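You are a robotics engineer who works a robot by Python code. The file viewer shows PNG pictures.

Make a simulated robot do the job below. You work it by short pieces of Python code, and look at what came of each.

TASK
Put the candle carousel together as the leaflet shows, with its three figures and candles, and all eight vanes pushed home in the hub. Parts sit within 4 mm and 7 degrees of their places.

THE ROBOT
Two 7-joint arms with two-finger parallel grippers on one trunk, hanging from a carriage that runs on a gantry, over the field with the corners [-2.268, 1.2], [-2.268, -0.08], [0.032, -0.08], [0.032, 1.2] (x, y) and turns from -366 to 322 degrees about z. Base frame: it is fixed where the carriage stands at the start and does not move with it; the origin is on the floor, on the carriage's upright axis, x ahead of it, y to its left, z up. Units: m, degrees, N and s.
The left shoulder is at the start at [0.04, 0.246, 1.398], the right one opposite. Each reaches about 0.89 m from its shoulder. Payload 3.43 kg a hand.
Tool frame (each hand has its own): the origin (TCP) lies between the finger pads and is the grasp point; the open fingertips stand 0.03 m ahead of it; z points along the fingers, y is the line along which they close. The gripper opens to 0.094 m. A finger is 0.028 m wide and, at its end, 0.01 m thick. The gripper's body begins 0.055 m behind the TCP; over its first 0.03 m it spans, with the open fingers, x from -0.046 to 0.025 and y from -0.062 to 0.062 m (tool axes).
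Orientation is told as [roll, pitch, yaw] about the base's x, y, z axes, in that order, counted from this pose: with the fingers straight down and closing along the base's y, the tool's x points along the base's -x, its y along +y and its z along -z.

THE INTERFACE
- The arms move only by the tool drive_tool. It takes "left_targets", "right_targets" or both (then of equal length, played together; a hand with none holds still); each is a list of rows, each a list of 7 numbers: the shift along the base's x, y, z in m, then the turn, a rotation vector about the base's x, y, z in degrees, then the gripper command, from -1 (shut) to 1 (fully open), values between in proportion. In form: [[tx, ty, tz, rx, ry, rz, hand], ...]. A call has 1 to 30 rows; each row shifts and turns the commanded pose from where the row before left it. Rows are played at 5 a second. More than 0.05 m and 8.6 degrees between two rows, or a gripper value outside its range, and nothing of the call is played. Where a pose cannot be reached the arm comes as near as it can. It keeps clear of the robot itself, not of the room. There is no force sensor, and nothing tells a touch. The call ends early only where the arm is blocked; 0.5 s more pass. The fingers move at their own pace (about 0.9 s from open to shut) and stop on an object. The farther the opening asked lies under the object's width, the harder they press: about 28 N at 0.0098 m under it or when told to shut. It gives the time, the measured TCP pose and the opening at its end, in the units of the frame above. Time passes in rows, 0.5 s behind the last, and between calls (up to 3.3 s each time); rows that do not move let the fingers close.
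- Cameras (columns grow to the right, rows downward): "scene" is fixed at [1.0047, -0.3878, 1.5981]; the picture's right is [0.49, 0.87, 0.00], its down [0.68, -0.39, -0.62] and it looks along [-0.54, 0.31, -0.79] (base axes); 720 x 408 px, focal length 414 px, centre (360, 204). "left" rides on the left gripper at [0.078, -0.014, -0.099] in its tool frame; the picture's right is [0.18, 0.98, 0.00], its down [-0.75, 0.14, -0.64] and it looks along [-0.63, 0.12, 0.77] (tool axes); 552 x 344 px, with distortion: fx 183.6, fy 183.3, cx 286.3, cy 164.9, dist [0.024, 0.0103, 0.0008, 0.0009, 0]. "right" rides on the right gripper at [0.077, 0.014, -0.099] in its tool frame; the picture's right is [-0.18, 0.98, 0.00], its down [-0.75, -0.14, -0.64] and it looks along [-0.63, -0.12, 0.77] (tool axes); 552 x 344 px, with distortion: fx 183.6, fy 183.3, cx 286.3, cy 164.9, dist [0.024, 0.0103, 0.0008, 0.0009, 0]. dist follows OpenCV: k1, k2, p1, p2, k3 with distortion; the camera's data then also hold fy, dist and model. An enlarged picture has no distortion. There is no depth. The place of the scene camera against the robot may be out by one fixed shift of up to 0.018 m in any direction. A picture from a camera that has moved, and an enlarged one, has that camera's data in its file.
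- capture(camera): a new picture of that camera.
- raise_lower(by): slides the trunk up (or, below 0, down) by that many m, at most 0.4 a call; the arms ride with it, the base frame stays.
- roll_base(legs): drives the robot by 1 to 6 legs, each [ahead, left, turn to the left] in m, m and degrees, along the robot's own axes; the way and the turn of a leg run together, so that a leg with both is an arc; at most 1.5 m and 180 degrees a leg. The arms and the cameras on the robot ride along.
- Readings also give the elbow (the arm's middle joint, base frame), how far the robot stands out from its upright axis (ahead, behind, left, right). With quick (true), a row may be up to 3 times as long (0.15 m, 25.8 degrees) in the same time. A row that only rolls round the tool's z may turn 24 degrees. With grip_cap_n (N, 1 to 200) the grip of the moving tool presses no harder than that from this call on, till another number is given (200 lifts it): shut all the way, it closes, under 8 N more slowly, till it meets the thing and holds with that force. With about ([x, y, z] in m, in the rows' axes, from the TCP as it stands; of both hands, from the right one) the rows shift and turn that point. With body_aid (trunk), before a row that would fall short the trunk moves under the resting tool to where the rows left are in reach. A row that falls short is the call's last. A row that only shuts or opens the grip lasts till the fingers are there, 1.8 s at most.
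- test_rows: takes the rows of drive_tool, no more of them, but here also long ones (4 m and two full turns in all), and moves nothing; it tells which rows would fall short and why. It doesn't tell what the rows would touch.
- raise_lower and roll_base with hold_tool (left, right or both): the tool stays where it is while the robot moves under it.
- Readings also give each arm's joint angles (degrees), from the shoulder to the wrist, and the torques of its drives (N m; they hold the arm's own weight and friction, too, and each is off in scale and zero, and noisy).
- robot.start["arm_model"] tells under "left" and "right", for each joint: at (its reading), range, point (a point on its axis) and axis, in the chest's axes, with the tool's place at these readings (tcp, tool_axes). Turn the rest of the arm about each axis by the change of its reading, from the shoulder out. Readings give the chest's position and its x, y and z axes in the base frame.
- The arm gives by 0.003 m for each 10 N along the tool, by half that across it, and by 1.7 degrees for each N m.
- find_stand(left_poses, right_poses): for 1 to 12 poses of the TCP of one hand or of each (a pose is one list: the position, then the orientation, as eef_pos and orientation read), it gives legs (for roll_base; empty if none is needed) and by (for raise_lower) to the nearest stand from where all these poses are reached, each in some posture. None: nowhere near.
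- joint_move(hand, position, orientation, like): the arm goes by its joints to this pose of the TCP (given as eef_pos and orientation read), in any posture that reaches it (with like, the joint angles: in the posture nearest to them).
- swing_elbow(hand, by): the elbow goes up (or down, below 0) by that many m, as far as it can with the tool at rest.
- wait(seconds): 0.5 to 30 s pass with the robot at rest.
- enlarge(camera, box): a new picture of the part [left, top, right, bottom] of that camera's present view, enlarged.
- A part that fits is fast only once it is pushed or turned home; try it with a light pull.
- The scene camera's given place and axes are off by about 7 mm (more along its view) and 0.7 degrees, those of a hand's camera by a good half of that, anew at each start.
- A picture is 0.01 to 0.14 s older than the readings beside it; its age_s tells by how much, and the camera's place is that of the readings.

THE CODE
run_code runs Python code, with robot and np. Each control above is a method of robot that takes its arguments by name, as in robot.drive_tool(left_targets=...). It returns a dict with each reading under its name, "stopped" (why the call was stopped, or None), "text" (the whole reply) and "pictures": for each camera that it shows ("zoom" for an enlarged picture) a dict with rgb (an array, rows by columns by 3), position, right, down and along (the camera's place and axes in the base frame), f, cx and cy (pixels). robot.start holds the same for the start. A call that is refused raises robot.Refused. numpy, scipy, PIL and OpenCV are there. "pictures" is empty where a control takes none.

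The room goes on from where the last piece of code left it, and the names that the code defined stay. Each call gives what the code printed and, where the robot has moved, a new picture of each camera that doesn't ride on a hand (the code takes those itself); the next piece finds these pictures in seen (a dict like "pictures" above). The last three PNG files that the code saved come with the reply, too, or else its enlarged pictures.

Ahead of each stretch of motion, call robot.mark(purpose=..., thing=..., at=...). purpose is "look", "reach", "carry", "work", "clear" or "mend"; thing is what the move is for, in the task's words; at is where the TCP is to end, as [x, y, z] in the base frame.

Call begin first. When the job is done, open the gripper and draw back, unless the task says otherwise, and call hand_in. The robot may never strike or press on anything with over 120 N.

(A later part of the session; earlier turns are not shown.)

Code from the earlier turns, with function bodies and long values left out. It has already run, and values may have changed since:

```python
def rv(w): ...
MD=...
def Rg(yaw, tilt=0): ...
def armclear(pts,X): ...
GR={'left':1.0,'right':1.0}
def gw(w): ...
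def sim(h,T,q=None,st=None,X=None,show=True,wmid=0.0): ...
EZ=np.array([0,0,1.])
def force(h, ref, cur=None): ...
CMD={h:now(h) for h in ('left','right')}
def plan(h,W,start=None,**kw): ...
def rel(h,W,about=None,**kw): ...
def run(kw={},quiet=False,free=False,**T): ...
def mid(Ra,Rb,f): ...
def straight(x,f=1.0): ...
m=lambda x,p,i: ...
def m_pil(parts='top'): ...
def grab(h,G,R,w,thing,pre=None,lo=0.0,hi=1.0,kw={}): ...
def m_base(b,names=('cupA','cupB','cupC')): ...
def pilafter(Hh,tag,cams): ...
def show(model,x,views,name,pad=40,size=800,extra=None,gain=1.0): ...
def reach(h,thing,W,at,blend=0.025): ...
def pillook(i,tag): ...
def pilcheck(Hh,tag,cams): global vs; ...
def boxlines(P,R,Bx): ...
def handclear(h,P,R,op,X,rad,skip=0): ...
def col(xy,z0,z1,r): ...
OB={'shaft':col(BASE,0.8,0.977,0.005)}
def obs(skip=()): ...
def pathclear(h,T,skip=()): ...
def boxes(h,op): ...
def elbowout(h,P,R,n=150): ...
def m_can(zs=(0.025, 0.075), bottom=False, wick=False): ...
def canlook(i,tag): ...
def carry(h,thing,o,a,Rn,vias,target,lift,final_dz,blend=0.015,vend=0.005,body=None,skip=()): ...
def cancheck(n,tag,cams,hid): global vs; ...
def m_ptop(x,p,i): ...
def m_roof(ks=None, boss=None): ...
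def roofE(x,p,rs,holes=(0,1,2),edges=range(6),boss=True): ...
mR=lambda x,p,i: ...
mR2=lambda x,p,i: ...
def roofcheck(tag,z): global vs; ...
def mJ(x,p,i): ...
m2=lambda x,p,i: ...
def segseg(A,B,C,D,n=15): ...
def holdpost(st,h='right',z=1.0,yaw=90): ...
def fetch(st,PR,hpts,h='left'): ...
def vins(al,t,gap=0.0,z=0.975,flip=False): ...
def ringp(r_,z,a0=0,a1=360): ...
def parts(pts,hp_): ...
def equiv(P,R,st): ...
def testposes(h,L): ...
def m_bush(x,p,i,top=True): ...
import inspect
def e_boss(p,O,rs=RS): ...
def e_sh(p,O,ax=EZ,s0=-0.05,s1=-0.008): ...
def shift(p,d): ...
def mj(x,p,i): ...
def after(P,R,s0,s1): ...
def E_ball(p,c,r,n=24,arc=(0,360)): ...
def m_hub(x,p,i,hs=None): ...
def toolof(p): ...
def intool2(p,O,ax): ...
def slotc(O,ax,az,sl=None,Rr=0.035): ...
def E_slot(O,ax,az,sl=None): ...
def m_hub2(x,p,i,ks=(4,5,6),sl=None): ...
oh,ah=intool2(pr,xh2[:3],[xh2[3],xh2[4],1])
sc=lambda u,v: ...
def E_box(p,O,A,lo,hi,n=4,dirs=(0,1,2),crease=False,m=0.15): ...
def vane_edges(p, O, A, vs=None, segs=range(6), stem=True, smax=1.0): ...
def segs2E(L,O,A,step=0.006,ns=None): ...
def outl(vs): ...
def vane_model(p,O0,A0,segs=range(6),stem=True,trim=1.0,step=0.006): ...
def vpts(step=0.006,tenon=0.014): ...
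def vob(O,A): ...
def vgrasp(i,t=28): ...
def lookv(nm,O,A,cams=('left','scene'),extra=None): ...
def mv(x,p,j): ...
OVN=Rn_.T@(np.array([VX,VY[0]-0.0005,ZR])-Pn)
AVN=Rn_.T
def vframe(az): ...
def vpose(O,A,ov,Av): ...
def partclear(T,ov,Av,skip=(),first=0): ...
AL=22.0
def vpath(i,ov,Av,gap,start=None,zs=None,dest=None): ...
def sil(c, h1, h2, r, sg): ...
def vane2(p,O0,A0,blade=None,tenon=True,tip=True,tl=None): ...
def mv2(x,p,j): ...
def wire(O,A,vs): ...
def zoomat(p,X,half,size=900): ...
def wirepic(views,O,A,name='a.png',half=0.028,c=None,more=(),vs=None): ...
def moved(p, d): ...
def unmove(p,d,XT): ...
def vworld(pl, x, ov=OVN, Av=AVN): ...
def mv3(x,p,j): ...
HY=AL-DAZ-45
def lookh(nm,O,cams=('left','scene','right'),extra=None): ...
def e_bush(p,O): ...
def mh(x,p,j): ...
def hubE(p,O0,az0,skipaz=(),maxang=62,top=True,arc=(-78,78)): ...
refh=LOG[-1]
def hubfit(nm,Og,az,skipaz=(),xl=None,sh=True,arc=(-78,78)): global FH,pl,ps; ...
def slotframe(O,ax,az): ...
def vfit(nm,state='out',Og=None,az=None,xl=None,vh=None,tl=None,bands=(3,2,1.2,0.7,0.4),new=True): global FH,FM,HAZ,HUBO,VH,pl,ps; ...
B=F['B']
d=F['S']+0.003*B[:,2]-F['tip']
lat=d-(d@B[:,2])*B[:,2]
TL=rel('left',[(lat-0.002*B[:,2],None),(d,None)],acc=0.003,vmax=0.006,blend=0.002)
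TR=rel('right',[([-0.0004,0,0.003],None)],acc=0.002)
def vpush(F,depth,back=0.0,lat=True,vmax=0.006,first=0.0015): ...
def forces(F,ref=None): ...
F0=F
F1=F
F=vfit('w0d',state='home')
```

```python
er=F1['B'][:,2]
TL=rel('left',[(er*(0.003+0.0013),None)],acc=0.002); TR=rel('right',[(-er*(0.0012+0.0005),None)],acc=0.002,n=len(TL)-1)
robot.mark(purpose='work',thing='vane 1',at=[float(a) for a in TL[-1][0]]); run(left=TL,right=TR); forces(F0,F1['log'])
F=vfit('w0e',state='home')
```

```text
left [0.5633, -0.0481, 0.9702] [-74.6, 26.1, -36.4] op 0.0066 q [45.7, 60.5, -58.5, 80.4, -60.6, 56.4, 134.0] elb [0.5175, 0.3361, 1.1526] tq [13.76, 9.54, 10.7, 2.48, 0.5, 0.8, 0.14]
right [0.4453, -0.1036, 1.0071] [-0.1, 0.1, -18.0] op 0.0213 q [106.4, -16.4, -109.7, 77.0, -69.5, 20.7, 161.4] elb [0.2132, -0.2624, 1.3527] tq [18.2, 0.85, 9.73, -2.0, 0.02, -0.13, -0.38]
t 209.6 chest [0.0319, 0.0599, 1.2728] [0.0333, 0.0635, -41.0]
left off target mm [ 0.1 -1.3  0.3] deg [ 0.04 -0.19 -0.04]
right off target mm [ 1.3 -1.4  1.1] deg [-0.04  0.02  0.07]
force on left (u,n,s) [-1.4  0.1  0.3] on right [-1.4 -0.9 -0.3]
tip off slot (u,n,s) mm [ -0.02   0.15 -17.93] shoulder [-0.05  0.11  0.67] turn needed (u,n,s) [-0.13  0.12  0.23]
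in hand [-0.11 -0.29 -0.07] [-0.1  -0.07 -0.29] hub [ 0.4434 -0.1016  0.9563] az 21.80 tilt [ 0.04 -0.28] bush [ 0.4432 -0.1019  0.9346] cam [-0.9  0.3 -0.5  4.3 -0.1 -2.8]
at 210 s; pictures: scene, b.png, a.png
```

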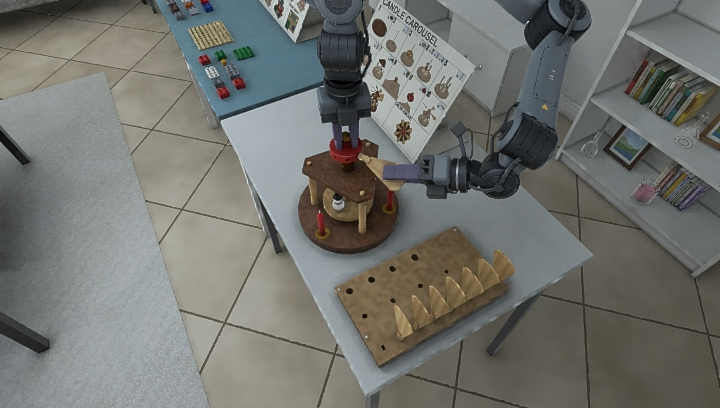

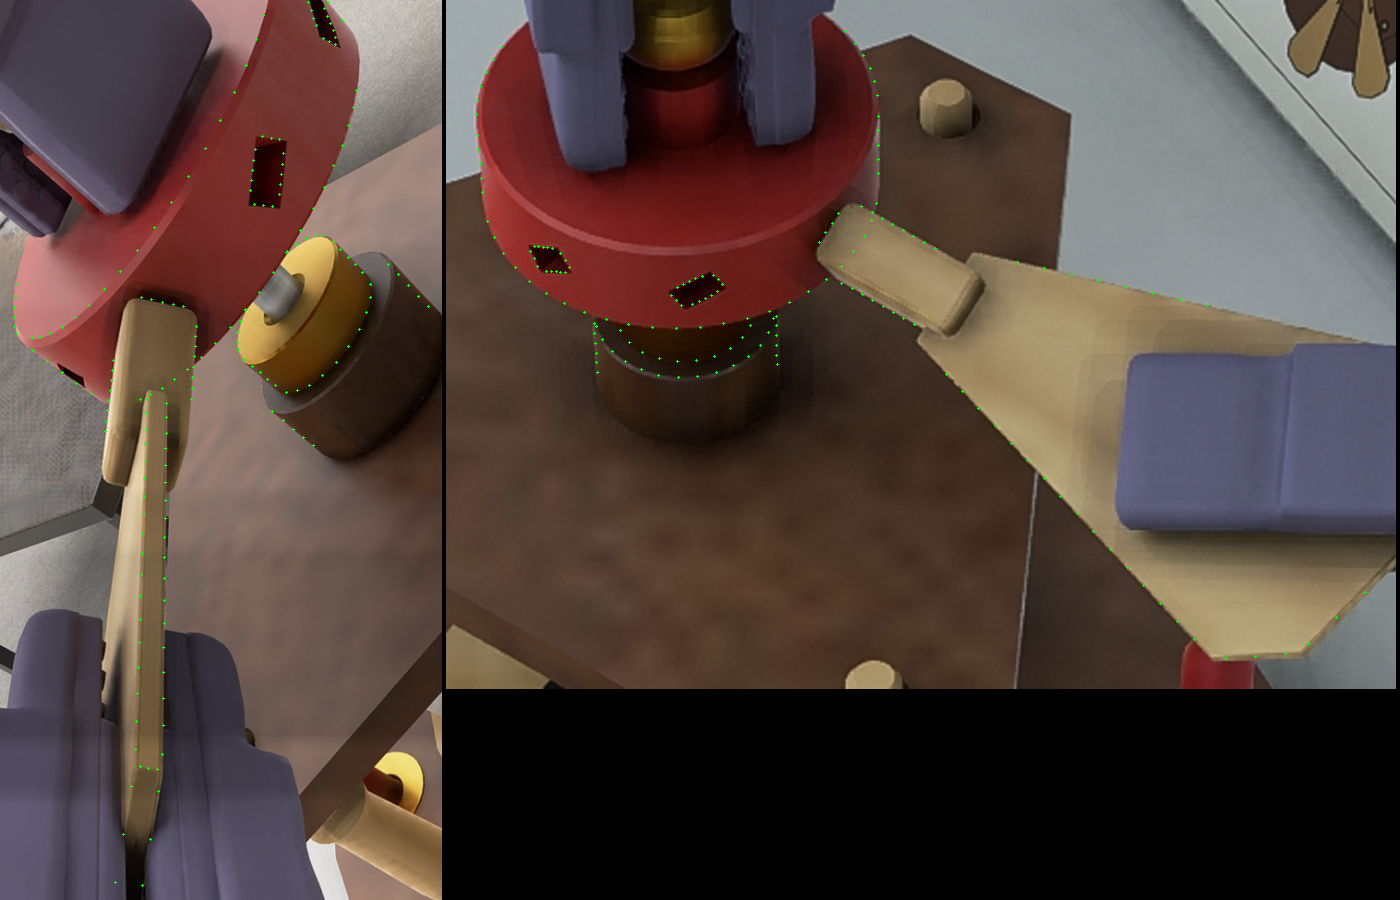

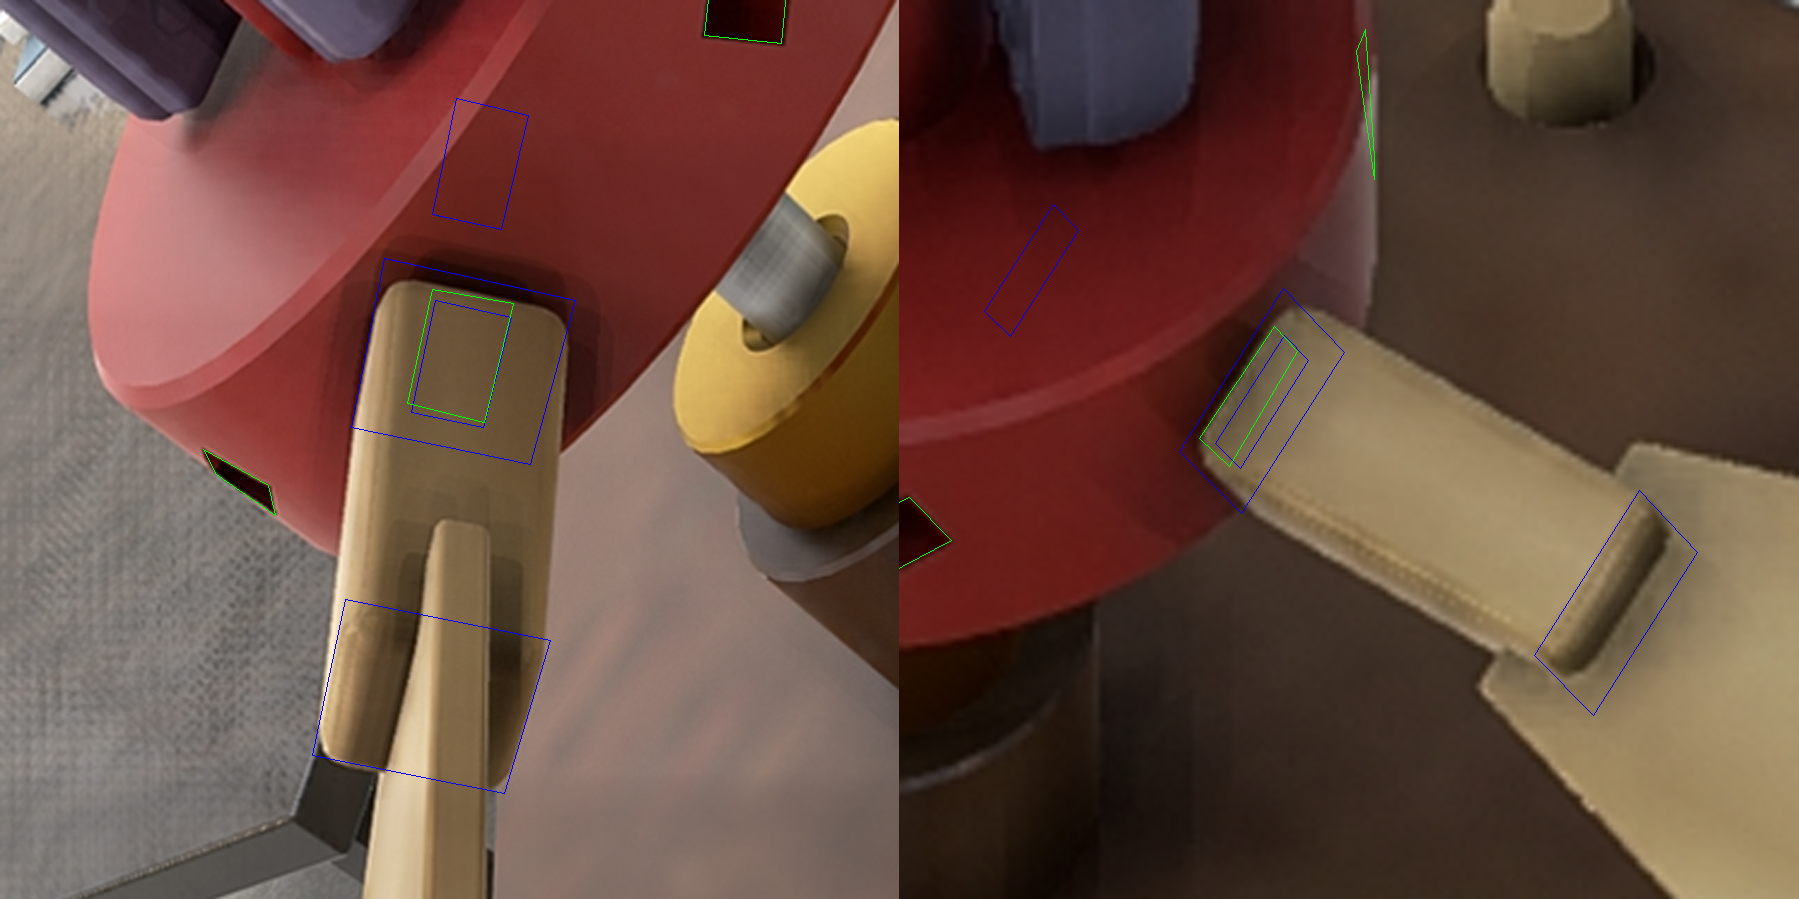

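```python
TL=rel('left',[(er*0.002,None)],acc=0.002); TR=rel('right',[(-er*0.0006,None)],acc=0.002,n=len(TL)-1)
run(left=TL,right=TR); forces(F0,F1['log'])
F=vfit('w0f',state='home')
```

```text
left [0.5659, -0.0466, 0.9697] [-74.5, 26.3, -36.5] op 0.0066 q [46.3, 60.3, -59.0, 79.7, -61.0, 56.8, 133.5] elb [0.5228, 0.3342, 1.1505] tq [14.7, 9.19, 10.91, 2.44, 0.45, 0.94, 0.12]
right [0.4427, -0.1031, 1.0075] [0.0, 0.1, -18.1] op 0.0213 q [106.4, -16.2, -109.7, 77.3, -69.5, 20.6, 161.5] elb [0.2105, -0.2608, 1.3514] tq [18.42, 0.72, 9.83, -2.14, 0.07, -0.04, -0.38]
t 210.4 chest [0.0319, 0.0599, 1.2728] [0.0332, 0.0635, -41.0]
left off target mm [ 0.8 -0.5 -0.2] deg [ 0.23 -0.08 -0.18]
right off target mm [-0.8 -0.7  1.5] deg [ 0.05 -0.01 -0.03]
force on left (u,n,s) [-1.2  0.9  0.4] on right [-1.  -0.5 -0.3]
tip off slot (u,n,s) mm [ -0.06   0.16 -14.93] shoulder [-0.01  0.12  3.67] turn needed (u,n,s) [-0.14 -0.15  0.2 ]
in hand [-0.17 -0.35 -0.32] [-0.16  0.14 -0.3 ] hub [ 0.4423 -0.1025  0.9563] az 21.94 tilt [ 0.09 -0.24] bush [ 0.4429 -0.1022  0.9345] cam [-2.1 -0.1 -0.3  4.   0.1 -2.6]
at 210 s; pictures: scene, b.png, a.png
```

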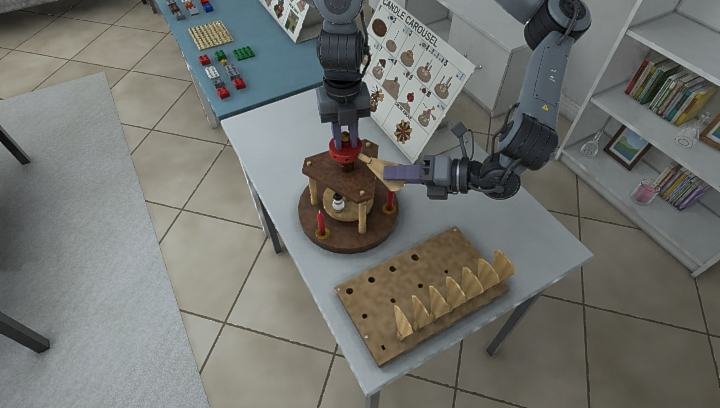

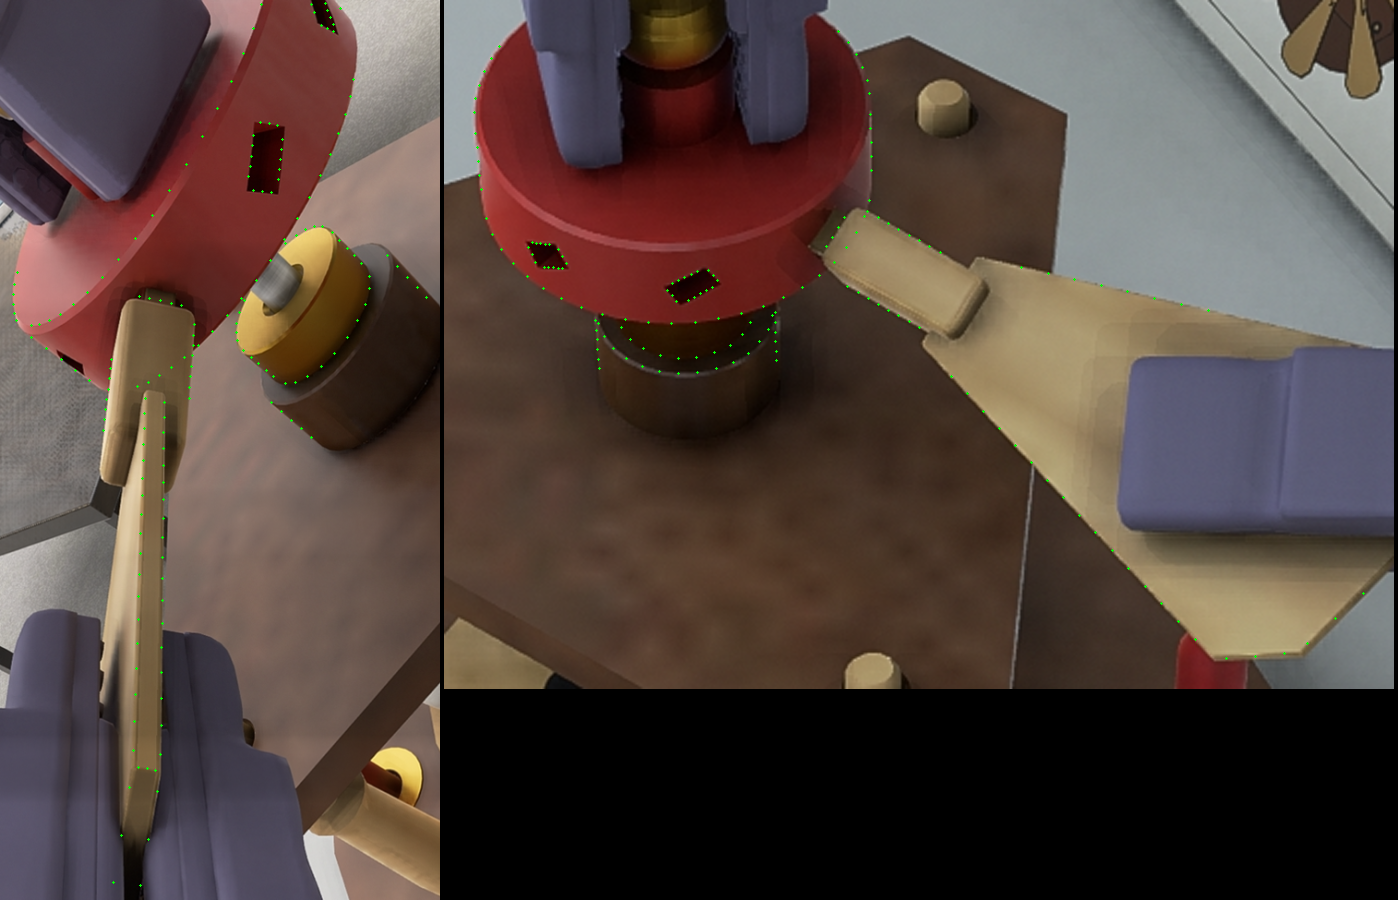

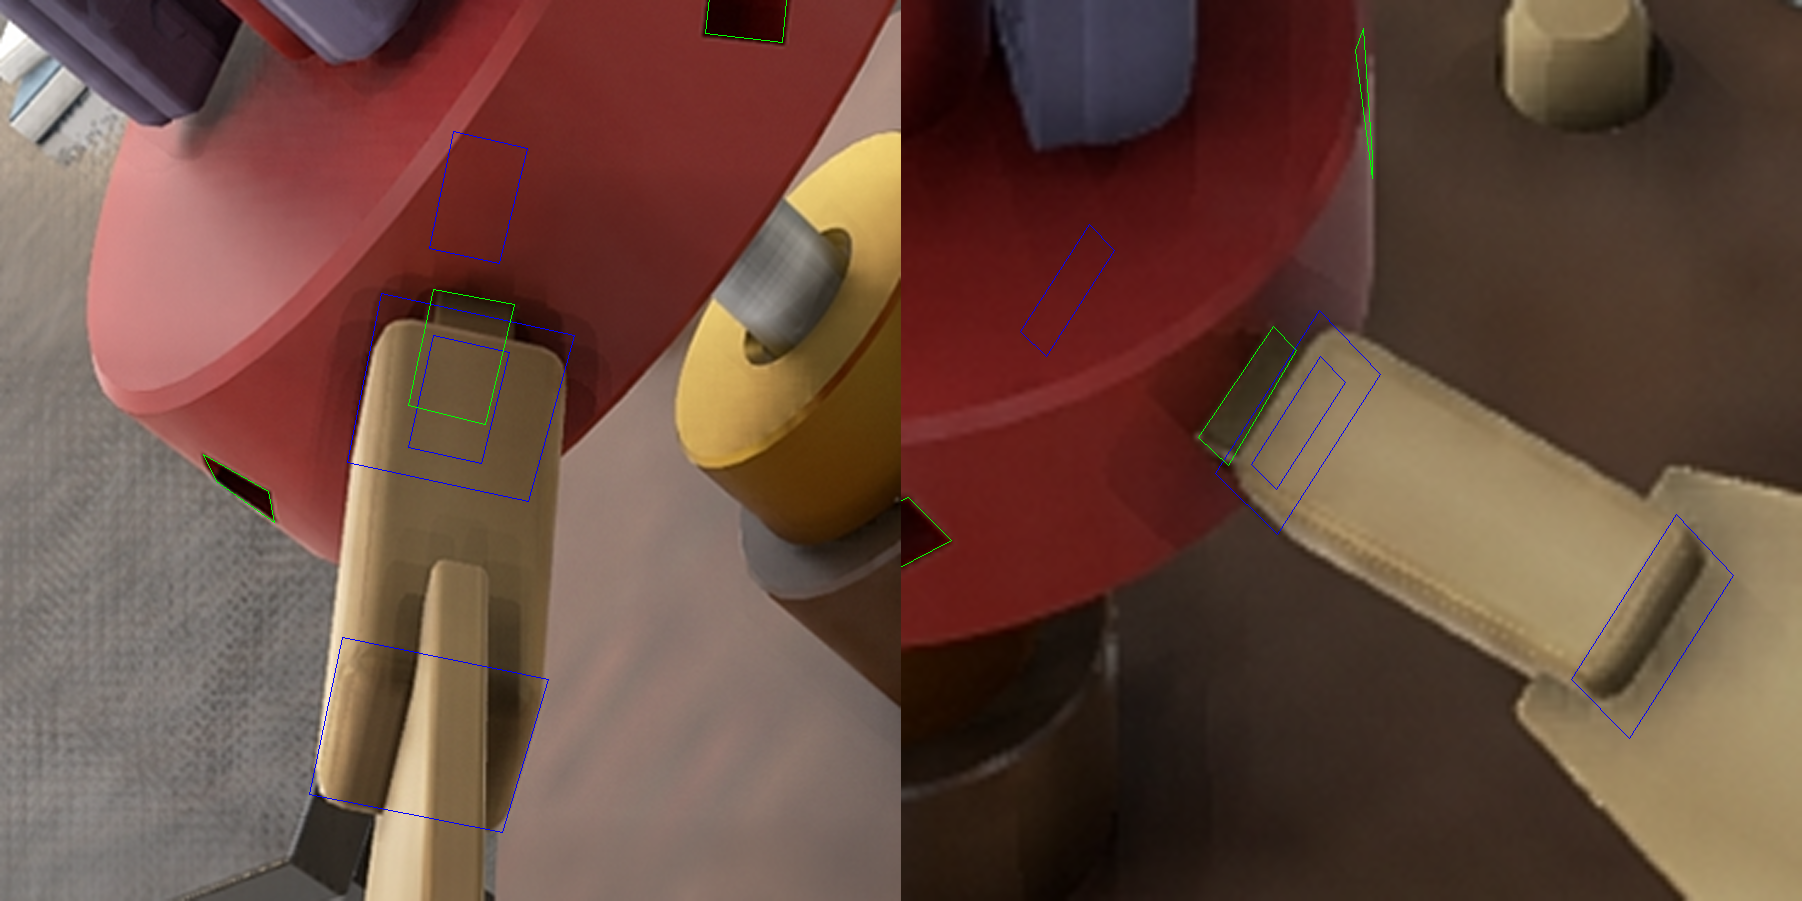

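```python
def loadL(PR,B,f): P,R=PR; return (P+f*1e-3*(-0.275*B[:,2]+0.055*B[:,0]),R)
def loadR(PR,B,f): P,R=PR; er=B[:,2]; et=np.cross(EZ,er); return (P+f*0.19e-3*er,rv(-np.radians(0.064*f)*et)@R)
def both(L,R,gl=-1.0): return dict(left=[(*a,gl) for a in L],right=[(*a,GR['right']) for a in R])
B=F1['B']; er=B[:,2]
NL=(CMD['left'][0]-er*0.0030,CMD['left'][1]); NR=(CMD['right'][0]+er*0.0011,CMD['right'][1])
fs=[0,4,9,14,18,18]
robot.mark(purpose='work',thing='vane 1',at=[float(a) for a in NL[0]])
run(**both([CMD['left']]+[loadL(NL,B,f) for f in fs],[CMD['right']]+[loadR(NR,B,f) for f in fs])); forces(F0,F1['log'])
F=vfit('w0g',state='home')
```

```text
left [0.5628, -0.047, 0.9705] [-74.3, 25.9, -36.1] op 0.0066 q [45.1, 60.7, -57.8, 81.0, -60.2, 55.9, 134.4] elb [0.5206, 0.3362, 1.1539] tq [12.68, 5.66, 9.57, 6.02, 0.13, 1.64, 0.21]
right [0.4448, -0.1026, 1.0068] [0.0, -0.3, -18.2] op 0.0213 q [106.3, -16.4, -109.6, 77.3, -69.6, 20.3, 161.7] elb [0.2116, -0.262, 1.3521] tq [18.72, -0.38, 13.31, -3.11, 2.47, -1.32, -0.34]
t 211.7 chest [0.032, 0.06, 1.2728] [0.0332, 0.0635, -41.0]
left off target mm [4.8 2.8 1.1] deg [ 0.14 -0.51  0.13]
right off target mm [-2.8 -1.8  0.8] deg [-0.5   0.68 -0.13]
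force on left (u,n,s) [-0.9  1.   9.4] on right [  0.3  -1.5 -10.9]
tip off slot (u,n,s) mm [  0.39   0.12 -18.51] shoulder [ 0.18 -0.07  0.08] turn needed (u,n,s) [-0.57  0.62  0.26]
in hand [-0.12 -0.14  0.01] [ 0.02 -0.12 -0.41] hub [ 0.4431 -0.1021  0.9562] az 21.64 tilt [ 0.19 -0.12] bush [ 0.4432 -0.1019  0.9348] cam [-2.  -0.9 -1.   3.9 -0.7 -5.3]
at 212 s; pictures: scene, b.png, a.png
```

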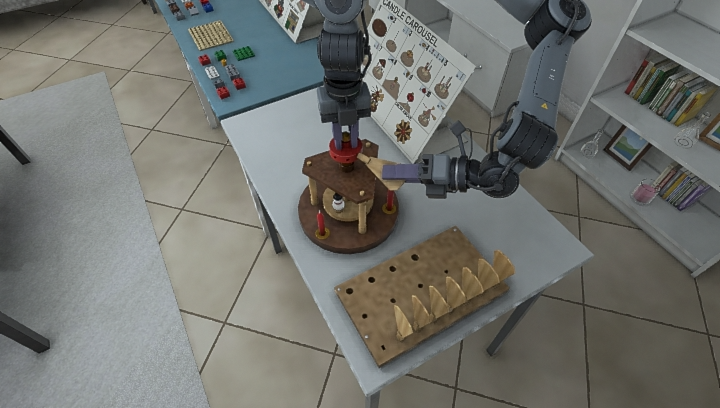

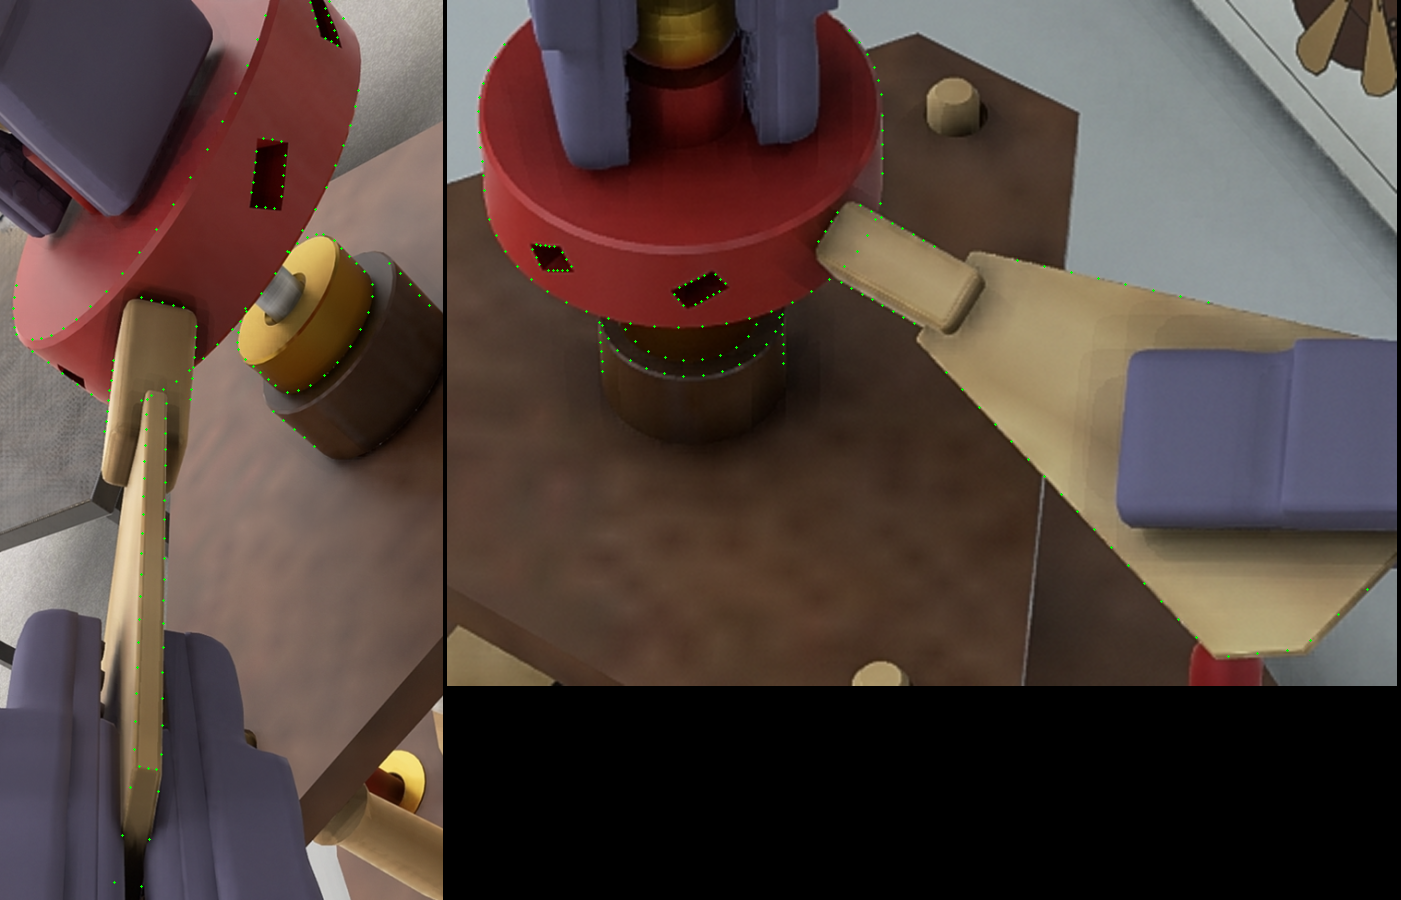

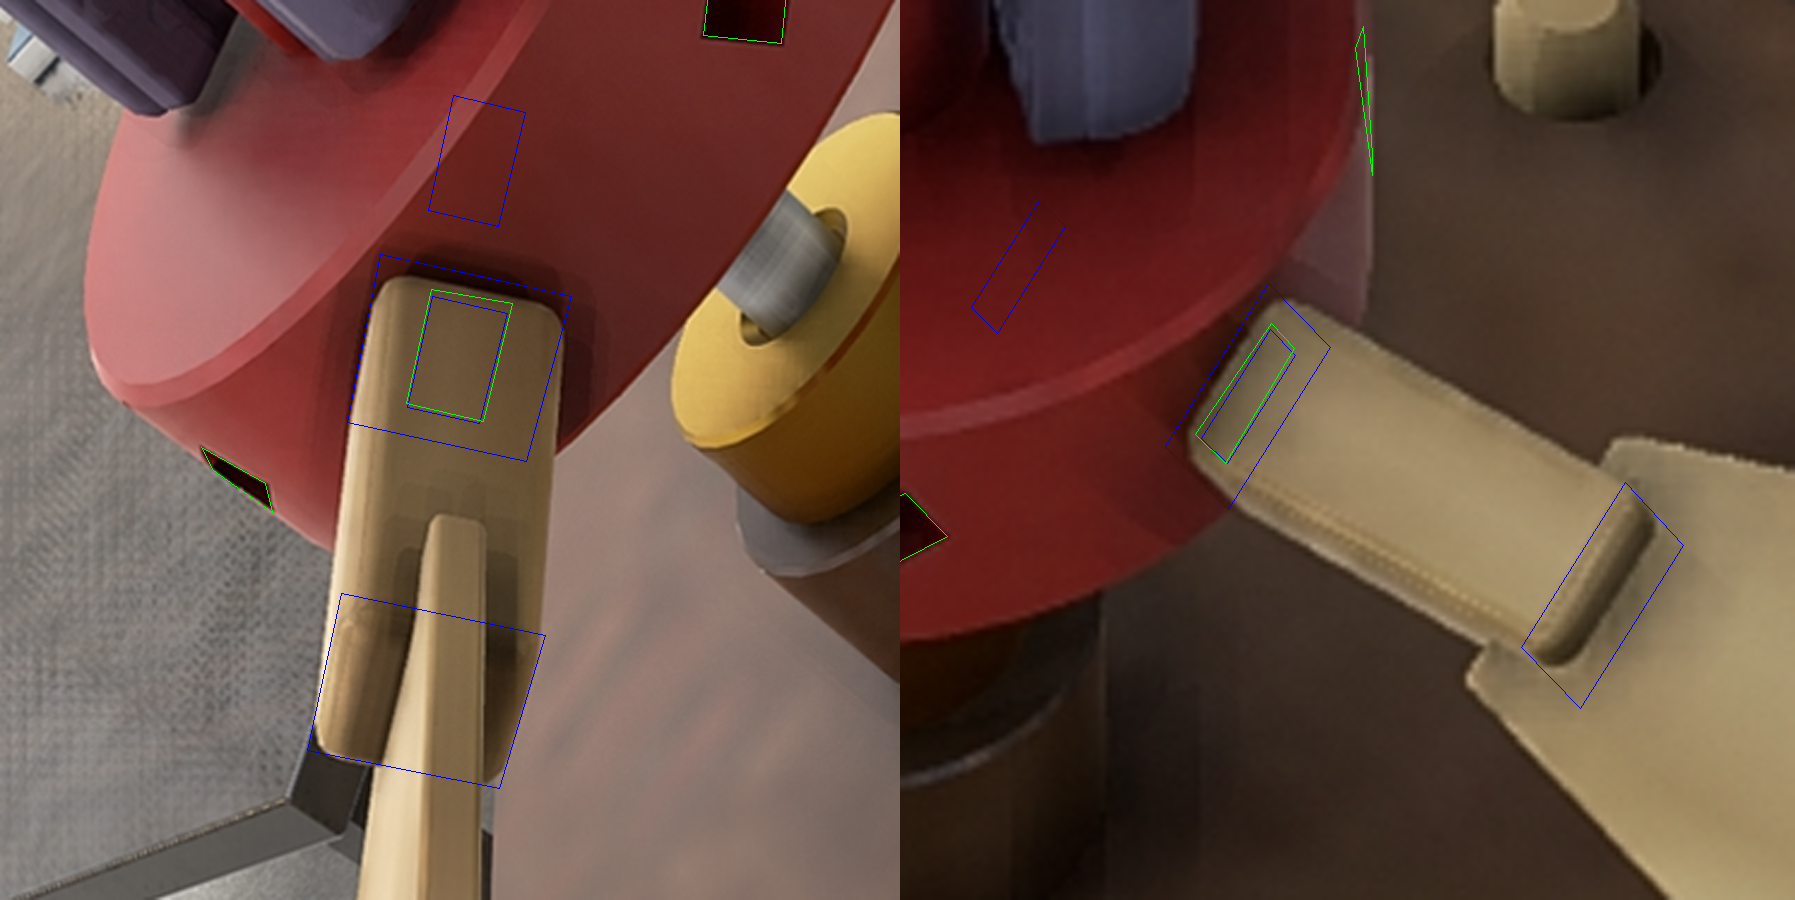

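```python
fs=[12,5,0,-3,-6,-6]
run(**both([CMD['left']]+[loadL(NL,B,f) for f in fs],[CMD['right']]+[loadR(NR,B,f) for f in fs])); forces(F0,F1['log'])
F=vfit('w0h',state='home')
```

```text
left [0.5643, -0.0462, 0.9694] [-74.6, 26.3, -36.5] op 0.0066 q [46.0, 60.4, -58.6, 80.0, -61.0, 56.6, 133.6] elb [0.5217, 0.3351, 1.1495] tq [14.44, 9.37, 10.68, 2.32, 0.55, 0.8, 0.15]
right [0.4431, -0.1023, 1.0076] [-0.1, 0.0, -18.4] op 0.0213 q [106.2, -16.2, -109.5, 77.3, -69.8, 20.5, 161.7] elb [0.214, -0.2608, 1.3501] tq [16.43, 0.68, 9.68, -1.29, 0.12, 0.03, -0.37]
t 213.0 chest [0.0321, 0.0599, 1.2729] [0.0333, 0.0635, -41.0]
left off target mm [ 0.6  0.1 -0.7] deg [ 0.16 -0.03 -0.14]
right off target mm [-0.3  0.2  1.6] deg [ 0.07 -0.43 -0.33]
force on left (u,n,s) [-1.8  0.5  0.2] on right [-1.6 -3.6 -0.1]
tip off slot (u,n,s) mm [  0.43  -0.16 -15.46] shoulder [ 0.27 -0.33  3.14] turn needed (u,n,s) [-0.55  0.48  0.39]
in hand [-0.08 -0.21 -0.03] [-0.05 -0.09 -0.3 ] hub [ 0.4418 -0.1018  0.9562] az 21.56 tilt [ 0.37 -0.03] bush [ 0.4429 -0.1018  0.9346] cam [-0.7 -0.8 -0.6  0.1 -3.6 -3.5]
at 213 s; pictures: scene, b.png, a.png
```

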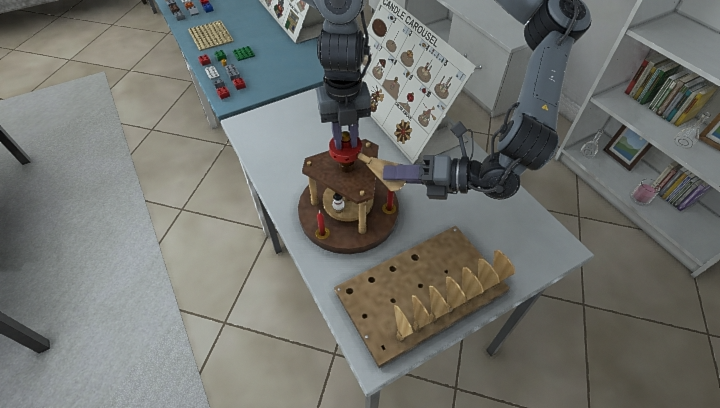

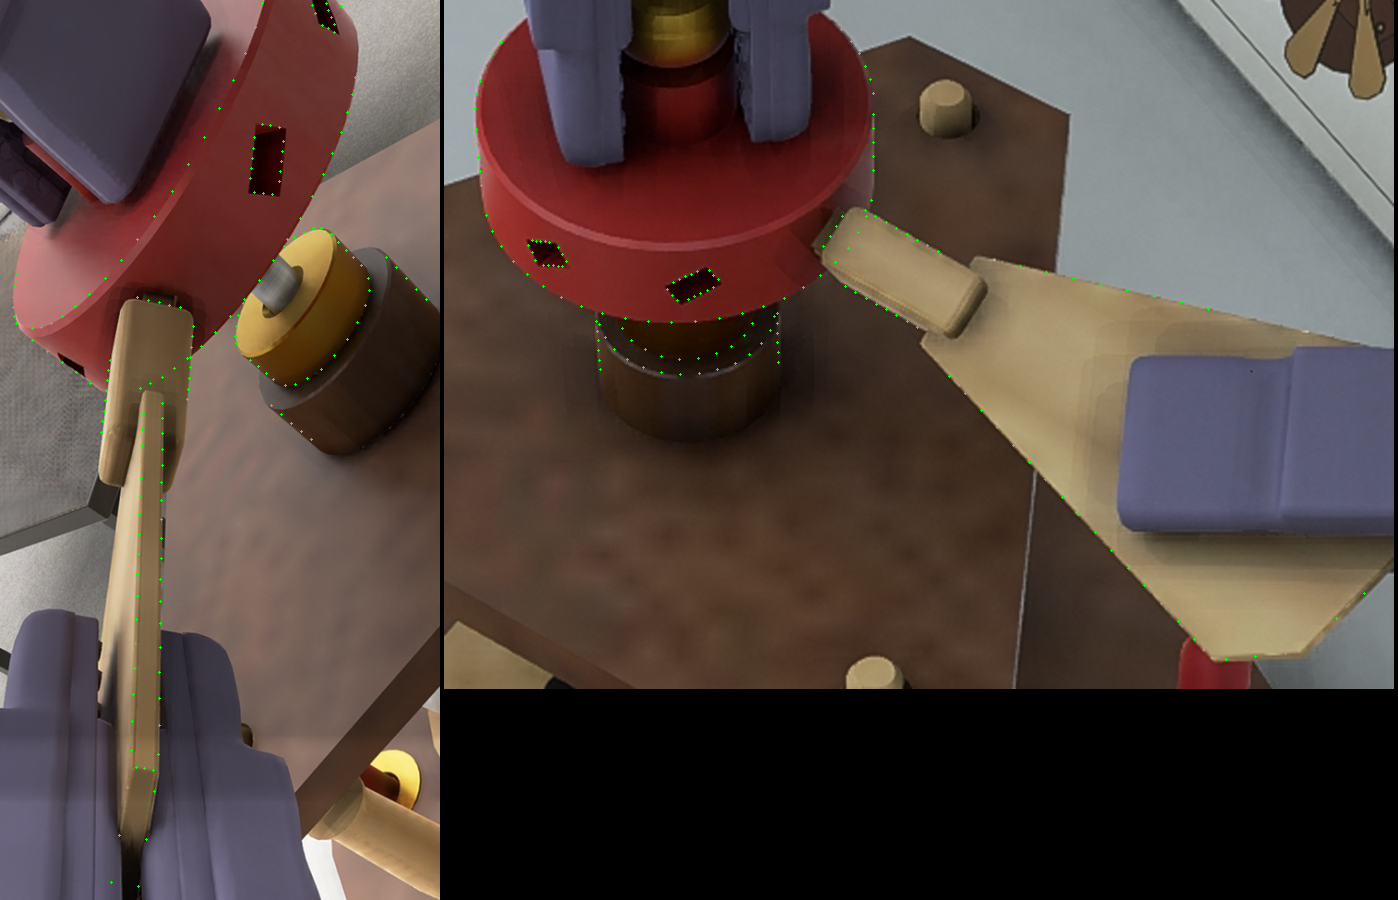

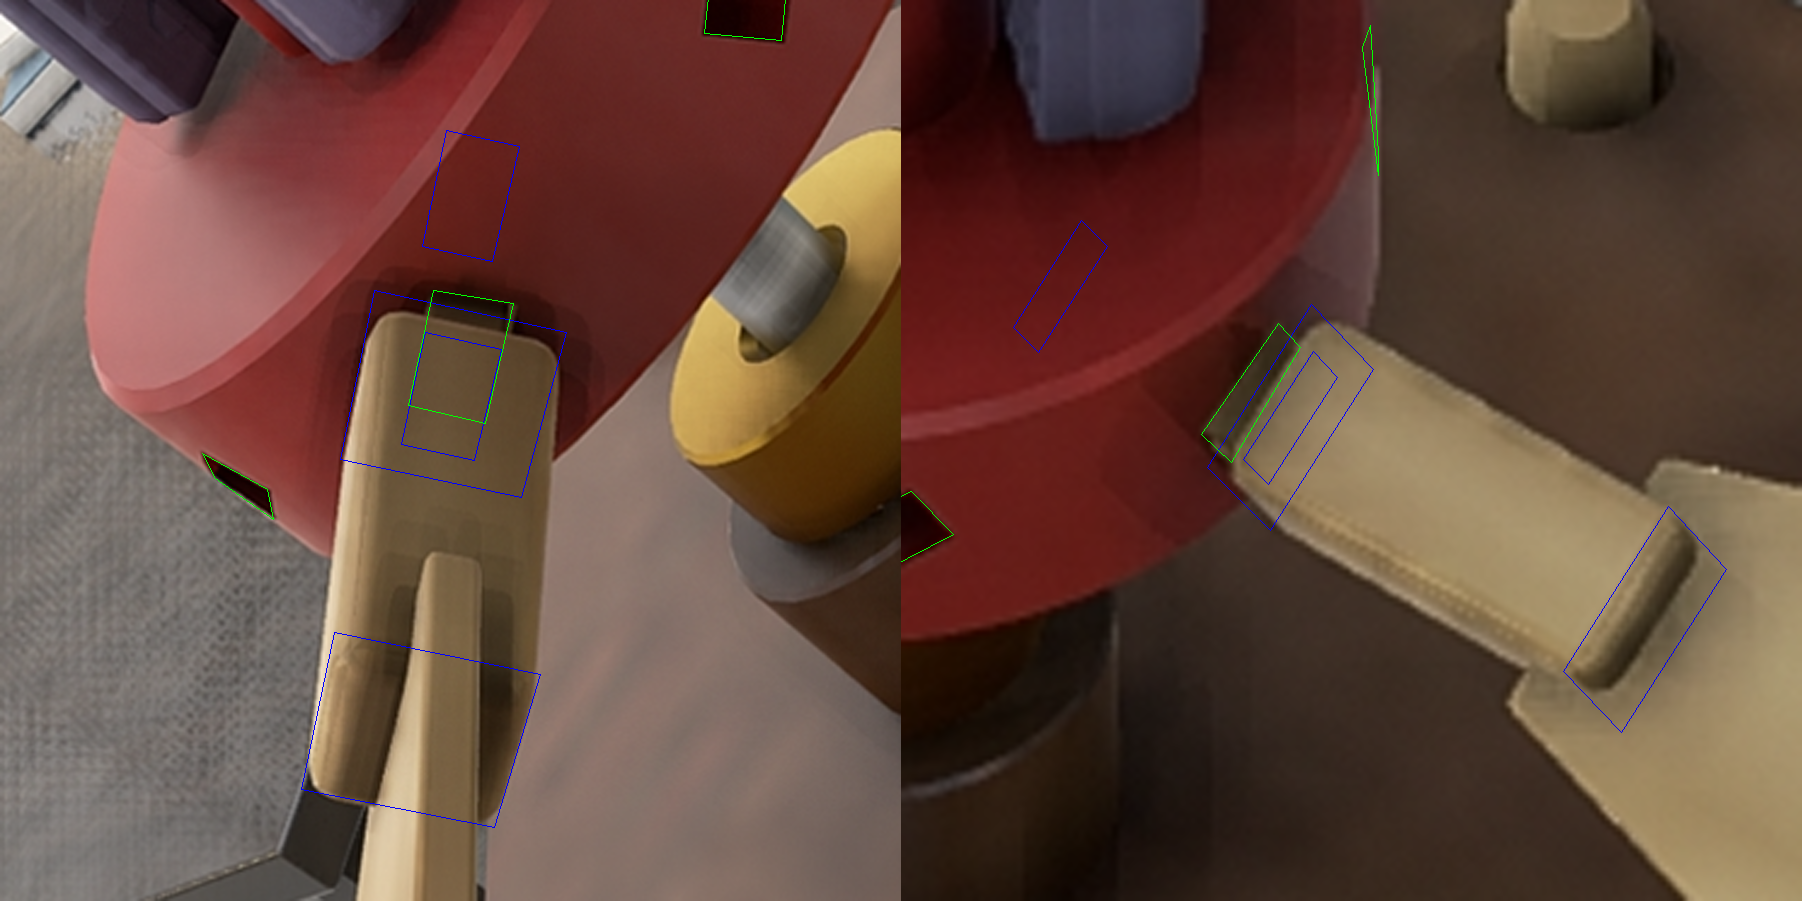

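```python
del OB['vh']
HC=np.array([0.4433,-0.1019,0.9563]); ZS=HC[2]+0.009
def boxpts(h,P,R,op,step=0.012):
    L=[]
    for c,A_,e in boxes(h,op):
        g=[np.linspace(-a+0.003,a-0.003,max(2,int(2*a/step)+1)) for a in e]; G=np.stack(np.meshgrid(*g),-1).reshape(-1,3); G=G[(abs(abs(G)-(e-0.003))<1e-9).any(1)]
        L.append(P+(c+G@A_.T)@R.T)
    X=np.vstack(L); return np.column_stack([X,np.full(len(X),0.004)])
def rotor(angles):
    L=[np.array([[*(HC+[r*np.cos(a),r*np.sin(a),0.009]),0.011] for r in (0.012,0.025) for a in np.arange(12)*np.pi/6])]
    for a in angles: S,B=slotframe(HC,EZ,np.radians(a)); L.append(vob(S,B))
    return np.vstack(L)
def holdob(yaw): return boxpts('right',np.array([HC[0],HC[1],HC[2]+0.05]),Rg(yaw,0),0.021,step=0.016)
def index(deg,delay=0,start=None,dz=0.0,corr=(0,0)):
    P,R=start or CMD['right']; C=P+R@oh; n=int(np.ceil(abs(deg)/7.6))+2; v=np.minimum(np.minimum(np.arange(n)+0.6,n-np.arange(n)-0.5)*3.5,7.9); s=np.concatenate([[0],np.cumsum(v)])/v.sum()
    assert abs(deg)*np.diff(s).max()<8.5
    T=[]
    for a in s:
        Q=rv(np.radians([0,0,deg*a])); T.append((C+Q@(P-C)+np.array([*corr,dz])*a,Q@R,GR['right']))
    return [T[0]]*delay+T,np.concatenate([np.zeros(delay),s*deg])
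def checkall(TL,degs,yaw0,filled,part=None,skip=(),first=0,q=None,verbose=True,skipnew=False):
    # left hand, held vane and left arm against the fixed things, the turning rotor and the holding hand
    X0,r0=obs(skip); o=sim('left',TL,q=q,show=False); best={}
    def note(k,v,info):
        if v<best.get(k,(9,))[0]: best[k]=(round(float(v),4),info)
    for k in range(first,len(TL)-1):
        for f in (0.5,1):
            a,b=TL[k],TL[k+1]; P=a[0]*(1-f)+b[0]*f; R=mid(a[1],b[1],f); dg=np.interp(k+f,np.arange(len(degs)),degs); op=max((a[2]*(1-f)+b[2]*f+1)*0.047,0.0066)
            Ro=rotor([AL+x+dg for x in filled]); Ho=holdob(yaw0+dg)
            for nm,X,r in (('fixed',X0,r0),('rotor',Ro[:,:3],Ro[:,3]),('holder',Ho[:,:3],Ho[:,3])):
                c=handclear('left',P,R,op,X,r); note('hand-'+nm,c[0],(k,int(c[1])))
                if part is not None and nm!='holder':
                    Y=vob(P+R@OVN,R@AVN); note('part-'+nm,(cdist(Y[:,:3],X)-r[None]-Y[:,3:]).min(),k)
                if f==1 and nm!='fixed': note('arm-'+nm,armclear(o[k+1][2][None],X).min(),k)
    m=MD['left']; mar=np.min([np.minimum(a[0]-m['rng'][:,0],m['rng'][:,1]-a[0]) for a in o[1:]],0)
    if verbose: print(len(TL)-1,'rows',best,'err %.4f'%max(a[1] for a in o),'margin',mar.round(0))
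    return best,o
from scipy.spatial.distance import cdist
PREV=np.array([-0.004,0,0.066])
def vreturn(i,start,B):
    P,R=start; G,Rv=vgrasp(i); er=B[:,2]
    W=[(P+0.062*er,R,gw(0.020)),(G+PREV+[-0.006,0,0.012],Rv,gw(0.020)),(G+PREV,Rv,gw(0.020))]
    return plan('left',W,start=start,g0=gw(0.020),vend=0.012,blend=0.018)
def vpath(i,start,dest):
    P,R=start; Ph,Rh=dest; er=(Rh@AVN)[:,2]; R2=rv(np.radians([0,22,0]))@R
    W=[(P+[0,0,0.038],R),(P+[-0.045,0,0.085],R2),(Ph+0.05*er+[0,0,0.004],mid(R2,Rh,0.9)),(Ph+0.022*er,Rh),(Ph,Rh)]
    return plan('left',W,start=start,g0=-1.0,blend=0.012,vend=0.005,acc=0.008)
YAWS=[0,90,180,270,315,225,135,45]
S_,B_=slotframe(HC,EZ,np.radians(AL)); HOME=vpose(S_,B_,OVN,AVN); HOV=(HOME[0]+0.0226*B_[:,2],HOME[1])
q=None
for i in range(1,8):
    filled=[YAWS[i-1]-y for y in YAWS[:i]]; dg=YAWS[i]-YAWS[i-1]; sk=['v%d'%j for j in range(i)]
    T=vreturn(i,HOME,B_); _,degs=index(dg,delay=5); print('v',i); b,o=checkall(T,degs,HY+YAWS[i-1],filled,skip=sk,first=2,q=q)
    G,Rv=vgrasp(i); T=plan('left',[(G,Rv,gw(0.02))],start=T[-1][:2],g0=gw(0.02)); b,o=checkall(T,[dg],HY+YAWS[i-1],filled,skip=sk,q=o[-1][0])
    T=vpath(i,(G,Rv),HOV); b,o=checkall(T,[dg],HY+YAWS[i-1],filled,part=1,skip=sk+['v%d'%i],q=o[-1][0])
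```

```text
v 1
18 rows {'hand-fixed': (0.015, (17, 2)), 'hand-rotor': (0.0075, (2, 0)), 'hand-holder': (0.1084, (15, 11)), 'arm-rotor': (0.1571, 6), 'arm-holder': (0.0553, 17)} err 0.0001 margin [89. 45. 56. 43. 14. 49. 20.]
5 rows {'hand-fixed': (0.0059, (1, 2)), 'hand-rotor': (0.1599, (4, 11)), 'hand-holder': (0.1215, (0, 11)), 'arm-rotor': (0.1646, 4), 'arm-holder': (0.0381, 4)} err 0.0001 margin [90. 40. 54. 32. 18. 87. 23.]
22 rows {'hand-fixed': (0.0166, (0, 1)), 'part-fixed': (0.0192, 14), 'hand-rotor': (0.0847, (21, 0)), 'part-rotor': (0.0017, 21), 'hand-holder': (0.0924, (21, 2)), 'arm-rotor': (0.1687, 0), 'arm-holder': (0.0222, 5)} err 0.0001 margin [87. 36. 54. 19.  0. 58. 25.]
v 2
18 rows {'hand-fixed': (0.015, (17, 2)), 'hand-rotor': (0.0078, (2, 0)), 'hand-holder': (0.0626, (17, 10)), 'arm-rotor': (0.1617, 6), 'arm-holder': (0.084, 17)} err 0.0001 margin [91. 54. 59. 54. 14. 49. 19.]
5 rows {'hand-fixed': (0.0059, (1, 2)), 'hand-rotor': (0.1507, (0, 12)), 'hand-holder': (0.0623, (0, 10)), 'arm-rotor': (0.1723, 4), 'arm-holder': (0.0769, 4)} err 0.0001 margin [92. 50. 56. 46. 17. 84. 21.]
22 rows {'hand-fixed': (0.0166, (0, 1)), 'part-fixed': (0.0185, 13), 'hand-rotor': (0.0847, (21, 0)), 'part-rotor': (0.0017, 21), 'hand-holder': (0.0723, (3, 10)), 'arm-rotor': (0.1737, 0), 'arm-holder': (0.0774, 0)} err 0.0001 margin [89. 49. 56. 40.  0. 58. 23.]
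v 3
18 rows {'hand-fixed': (0.015, (17, 2)), 'hand-rotor': (0.008, (2, 2)), 'hand-holder': (0.069, (14, 11)), 'arm-rotor': (0.1668, 6), 'arm-holder': (0.0823, 16)} err 0.0001 margin [93. 61. 61. 61. 13. 49. 18.]
5 rows {'hand-fixed': (0.0059, (1, 2)), 'hand-rotor': (0.1432, (0, 12)), 'hand-holder': (0.1108, (0, 11)), 'arm-rotor': (0.1589, 4), 'arm-holder': (0.0647, 4)} err 0.0000 margin [94. 58. 58. 56. 16. 82. 20.]
22 rows {'hand-fixed': (0.0166, (0, 1)), 'part-fixed': (0.0193, 13), 'hand-rotor': (0.0847, (21, 0)), 'part-rotor': (0.0017, 21), 'hand-holder': (0.0924, (21, 2)), 'arm-rotor': (0.16, 0), 'arm-holder': (0.0662, 0)} err 0.0001 margin [91. 57. 58. 52.  0. 57. 22.]
v 4
18 rows {'hand-fixed': (0.015, (17, 2)), 'hand-rotor': (0.0077, (2, 2)), 'hand-holder': (0.1083, (15, 10)), 'arm-rotor': (0.115, 17), 'arm-holder': (0.1307, 15)} err 0.0001 margin [95. 68. 63. 61. 12. 49. 18.]
5 rows {'hand-fixed': (0.0059, (1, 2)), 'hand-rotor': (0.0678, (0, 12)), 'hand-holder': (0.1148, (0, 10)), 'arm-rotor': (0.0856, 4), 'arm-holder': (0.1345, 0)} err 0.0000 margin [96. 65. 60. 64. 15. 81. 20.]
22 rows {'hand-fixed': (0.0166, (0, 1)), 'part-fixed': (0.023, 13), 'hand-rotor': (0.055, (21, 2)), 'part-rotor': (0.0017, 21), 'hand-holder': (0.0952, (21, 2)), 'arm-rotor': (0.0874, 0), 'arm-holder': (0.1352, 1)} err 0.0001 margin [93. 64. 61. 60.  0. 56. 21.]
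v 5
18 rows {'hand-fixed': (0.015, (17, 2)), 'hand-rotor': (0.0075, (2, 2)), 'hand-holder': (0.0659, (16, 10)), 'arm-rotor': (0.1265, 15), 'arm-holder': (0.0862, 15)} err 0.0001 margin [97. 75. 66. 60. 13. 49. 20.]
5 rows {'hand-fixed': (0.0059, (1, 2)), 'hand-rotor': (0.0973, (0, 12)), 'hand-holder': (0.0695, (0, 10)), 'arm-rotor': (0.1109, 4), 'arm-holder': (0.0925, 0)} err 0.0000 margin [98. 72. 63. 66. 16. 80. 21.]
22 rows {'hand-fixed': (0.0166, (0, 1)), 'part-fixed': (0.0251, 0), 'hand-rotor': (0.055, (21, 2)), 'part-rotor': (0.0017, 21), 'hand-holder': (0.0786, (3, 10)), 'arm-rotor': (0.1124, 0), 'arm-holder': (0.0995, 2)} err 0.0001 margin [94. 71. 63. 61.  0. 55. 21.]
v 6
18 rows {'hand-fixed': (0.015, (17, 2)), 'hand-rotor': (0.0073, (2, 2)), 'hand-holder': (0.1188, (2, 2)), 'arm-rotor': (0.1484, 15), 'arm-holder': (0.1601, 15)} err 0.0001 margin [99. 80. 68. 56. 14. 49. 21.]
5 rows {'hand-fixed': (0.0059, (1, 2)), 'hand-rotor': (0.1069, (1, 12)), 'hand-holder': (0.1457, (0, 9)), 'arm-rotor': (0.1269, 4), 'arm-holder': (0.1677, 0)} err 0.0000 margin [101.  78.  65.  61.  17.  80.  23.]
22 rows {'hand-fixed': (0.0166, (0, 1)), 'part-fixed': (0.0251, 0), 'hand-rotor': (0.055, (21, 2)), 'part-rotor': (0.0017, 21), 'hand-holder': (0.0952, (21, 2)), 'arm-rotor': (0.1291, 0), 'arm-holder': (0.1737, 2)} err 0.0001 margin [96. 77. 65. 61.  0. 55. 22.]
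v 7
18 rows {'hand-fixed': (0.015, (17, 2)), 'hand-rotor': (0.0071, (2, 2)), 'hand-holder': (0.1191, (2, 2)), 'arm-rotor': (0.1652, 17), 'arm-holder': (0.1818, 15)} err 0.0001 margin [102.  77.  70.  53.  14.  49.  23.]
5 rows {'hand-fixed': (0.0059, (1, 2)), 'hand-rotor': (0.1132, (1, 12)), 'hand-holder': (0.1635, (0, 9)), 'arm-rotor': (0.1328, 4), 'arm-holder': (0.1874, 0)} err 0.0000 margin [103.  83.  66.  57.  18.  81.  25.]
22 rows {'hand-fixed': (0.0542, (21, 0)), 'part-fixed': (0.0331, 21), 'hand-rotor': (0.055, (21, 2)), 'part-rotor': (0.0017, 21), 'hand-holder': (0.1044, (21, 2)), 'arm-rotor': (0.1348, 0), 'arm-holder': (0.1945, 2)} err 0.0001 margin [99. 79. 67. 59.  0. 55. 24.]
at 213 s; pictures: none, as the robot has not moved
```

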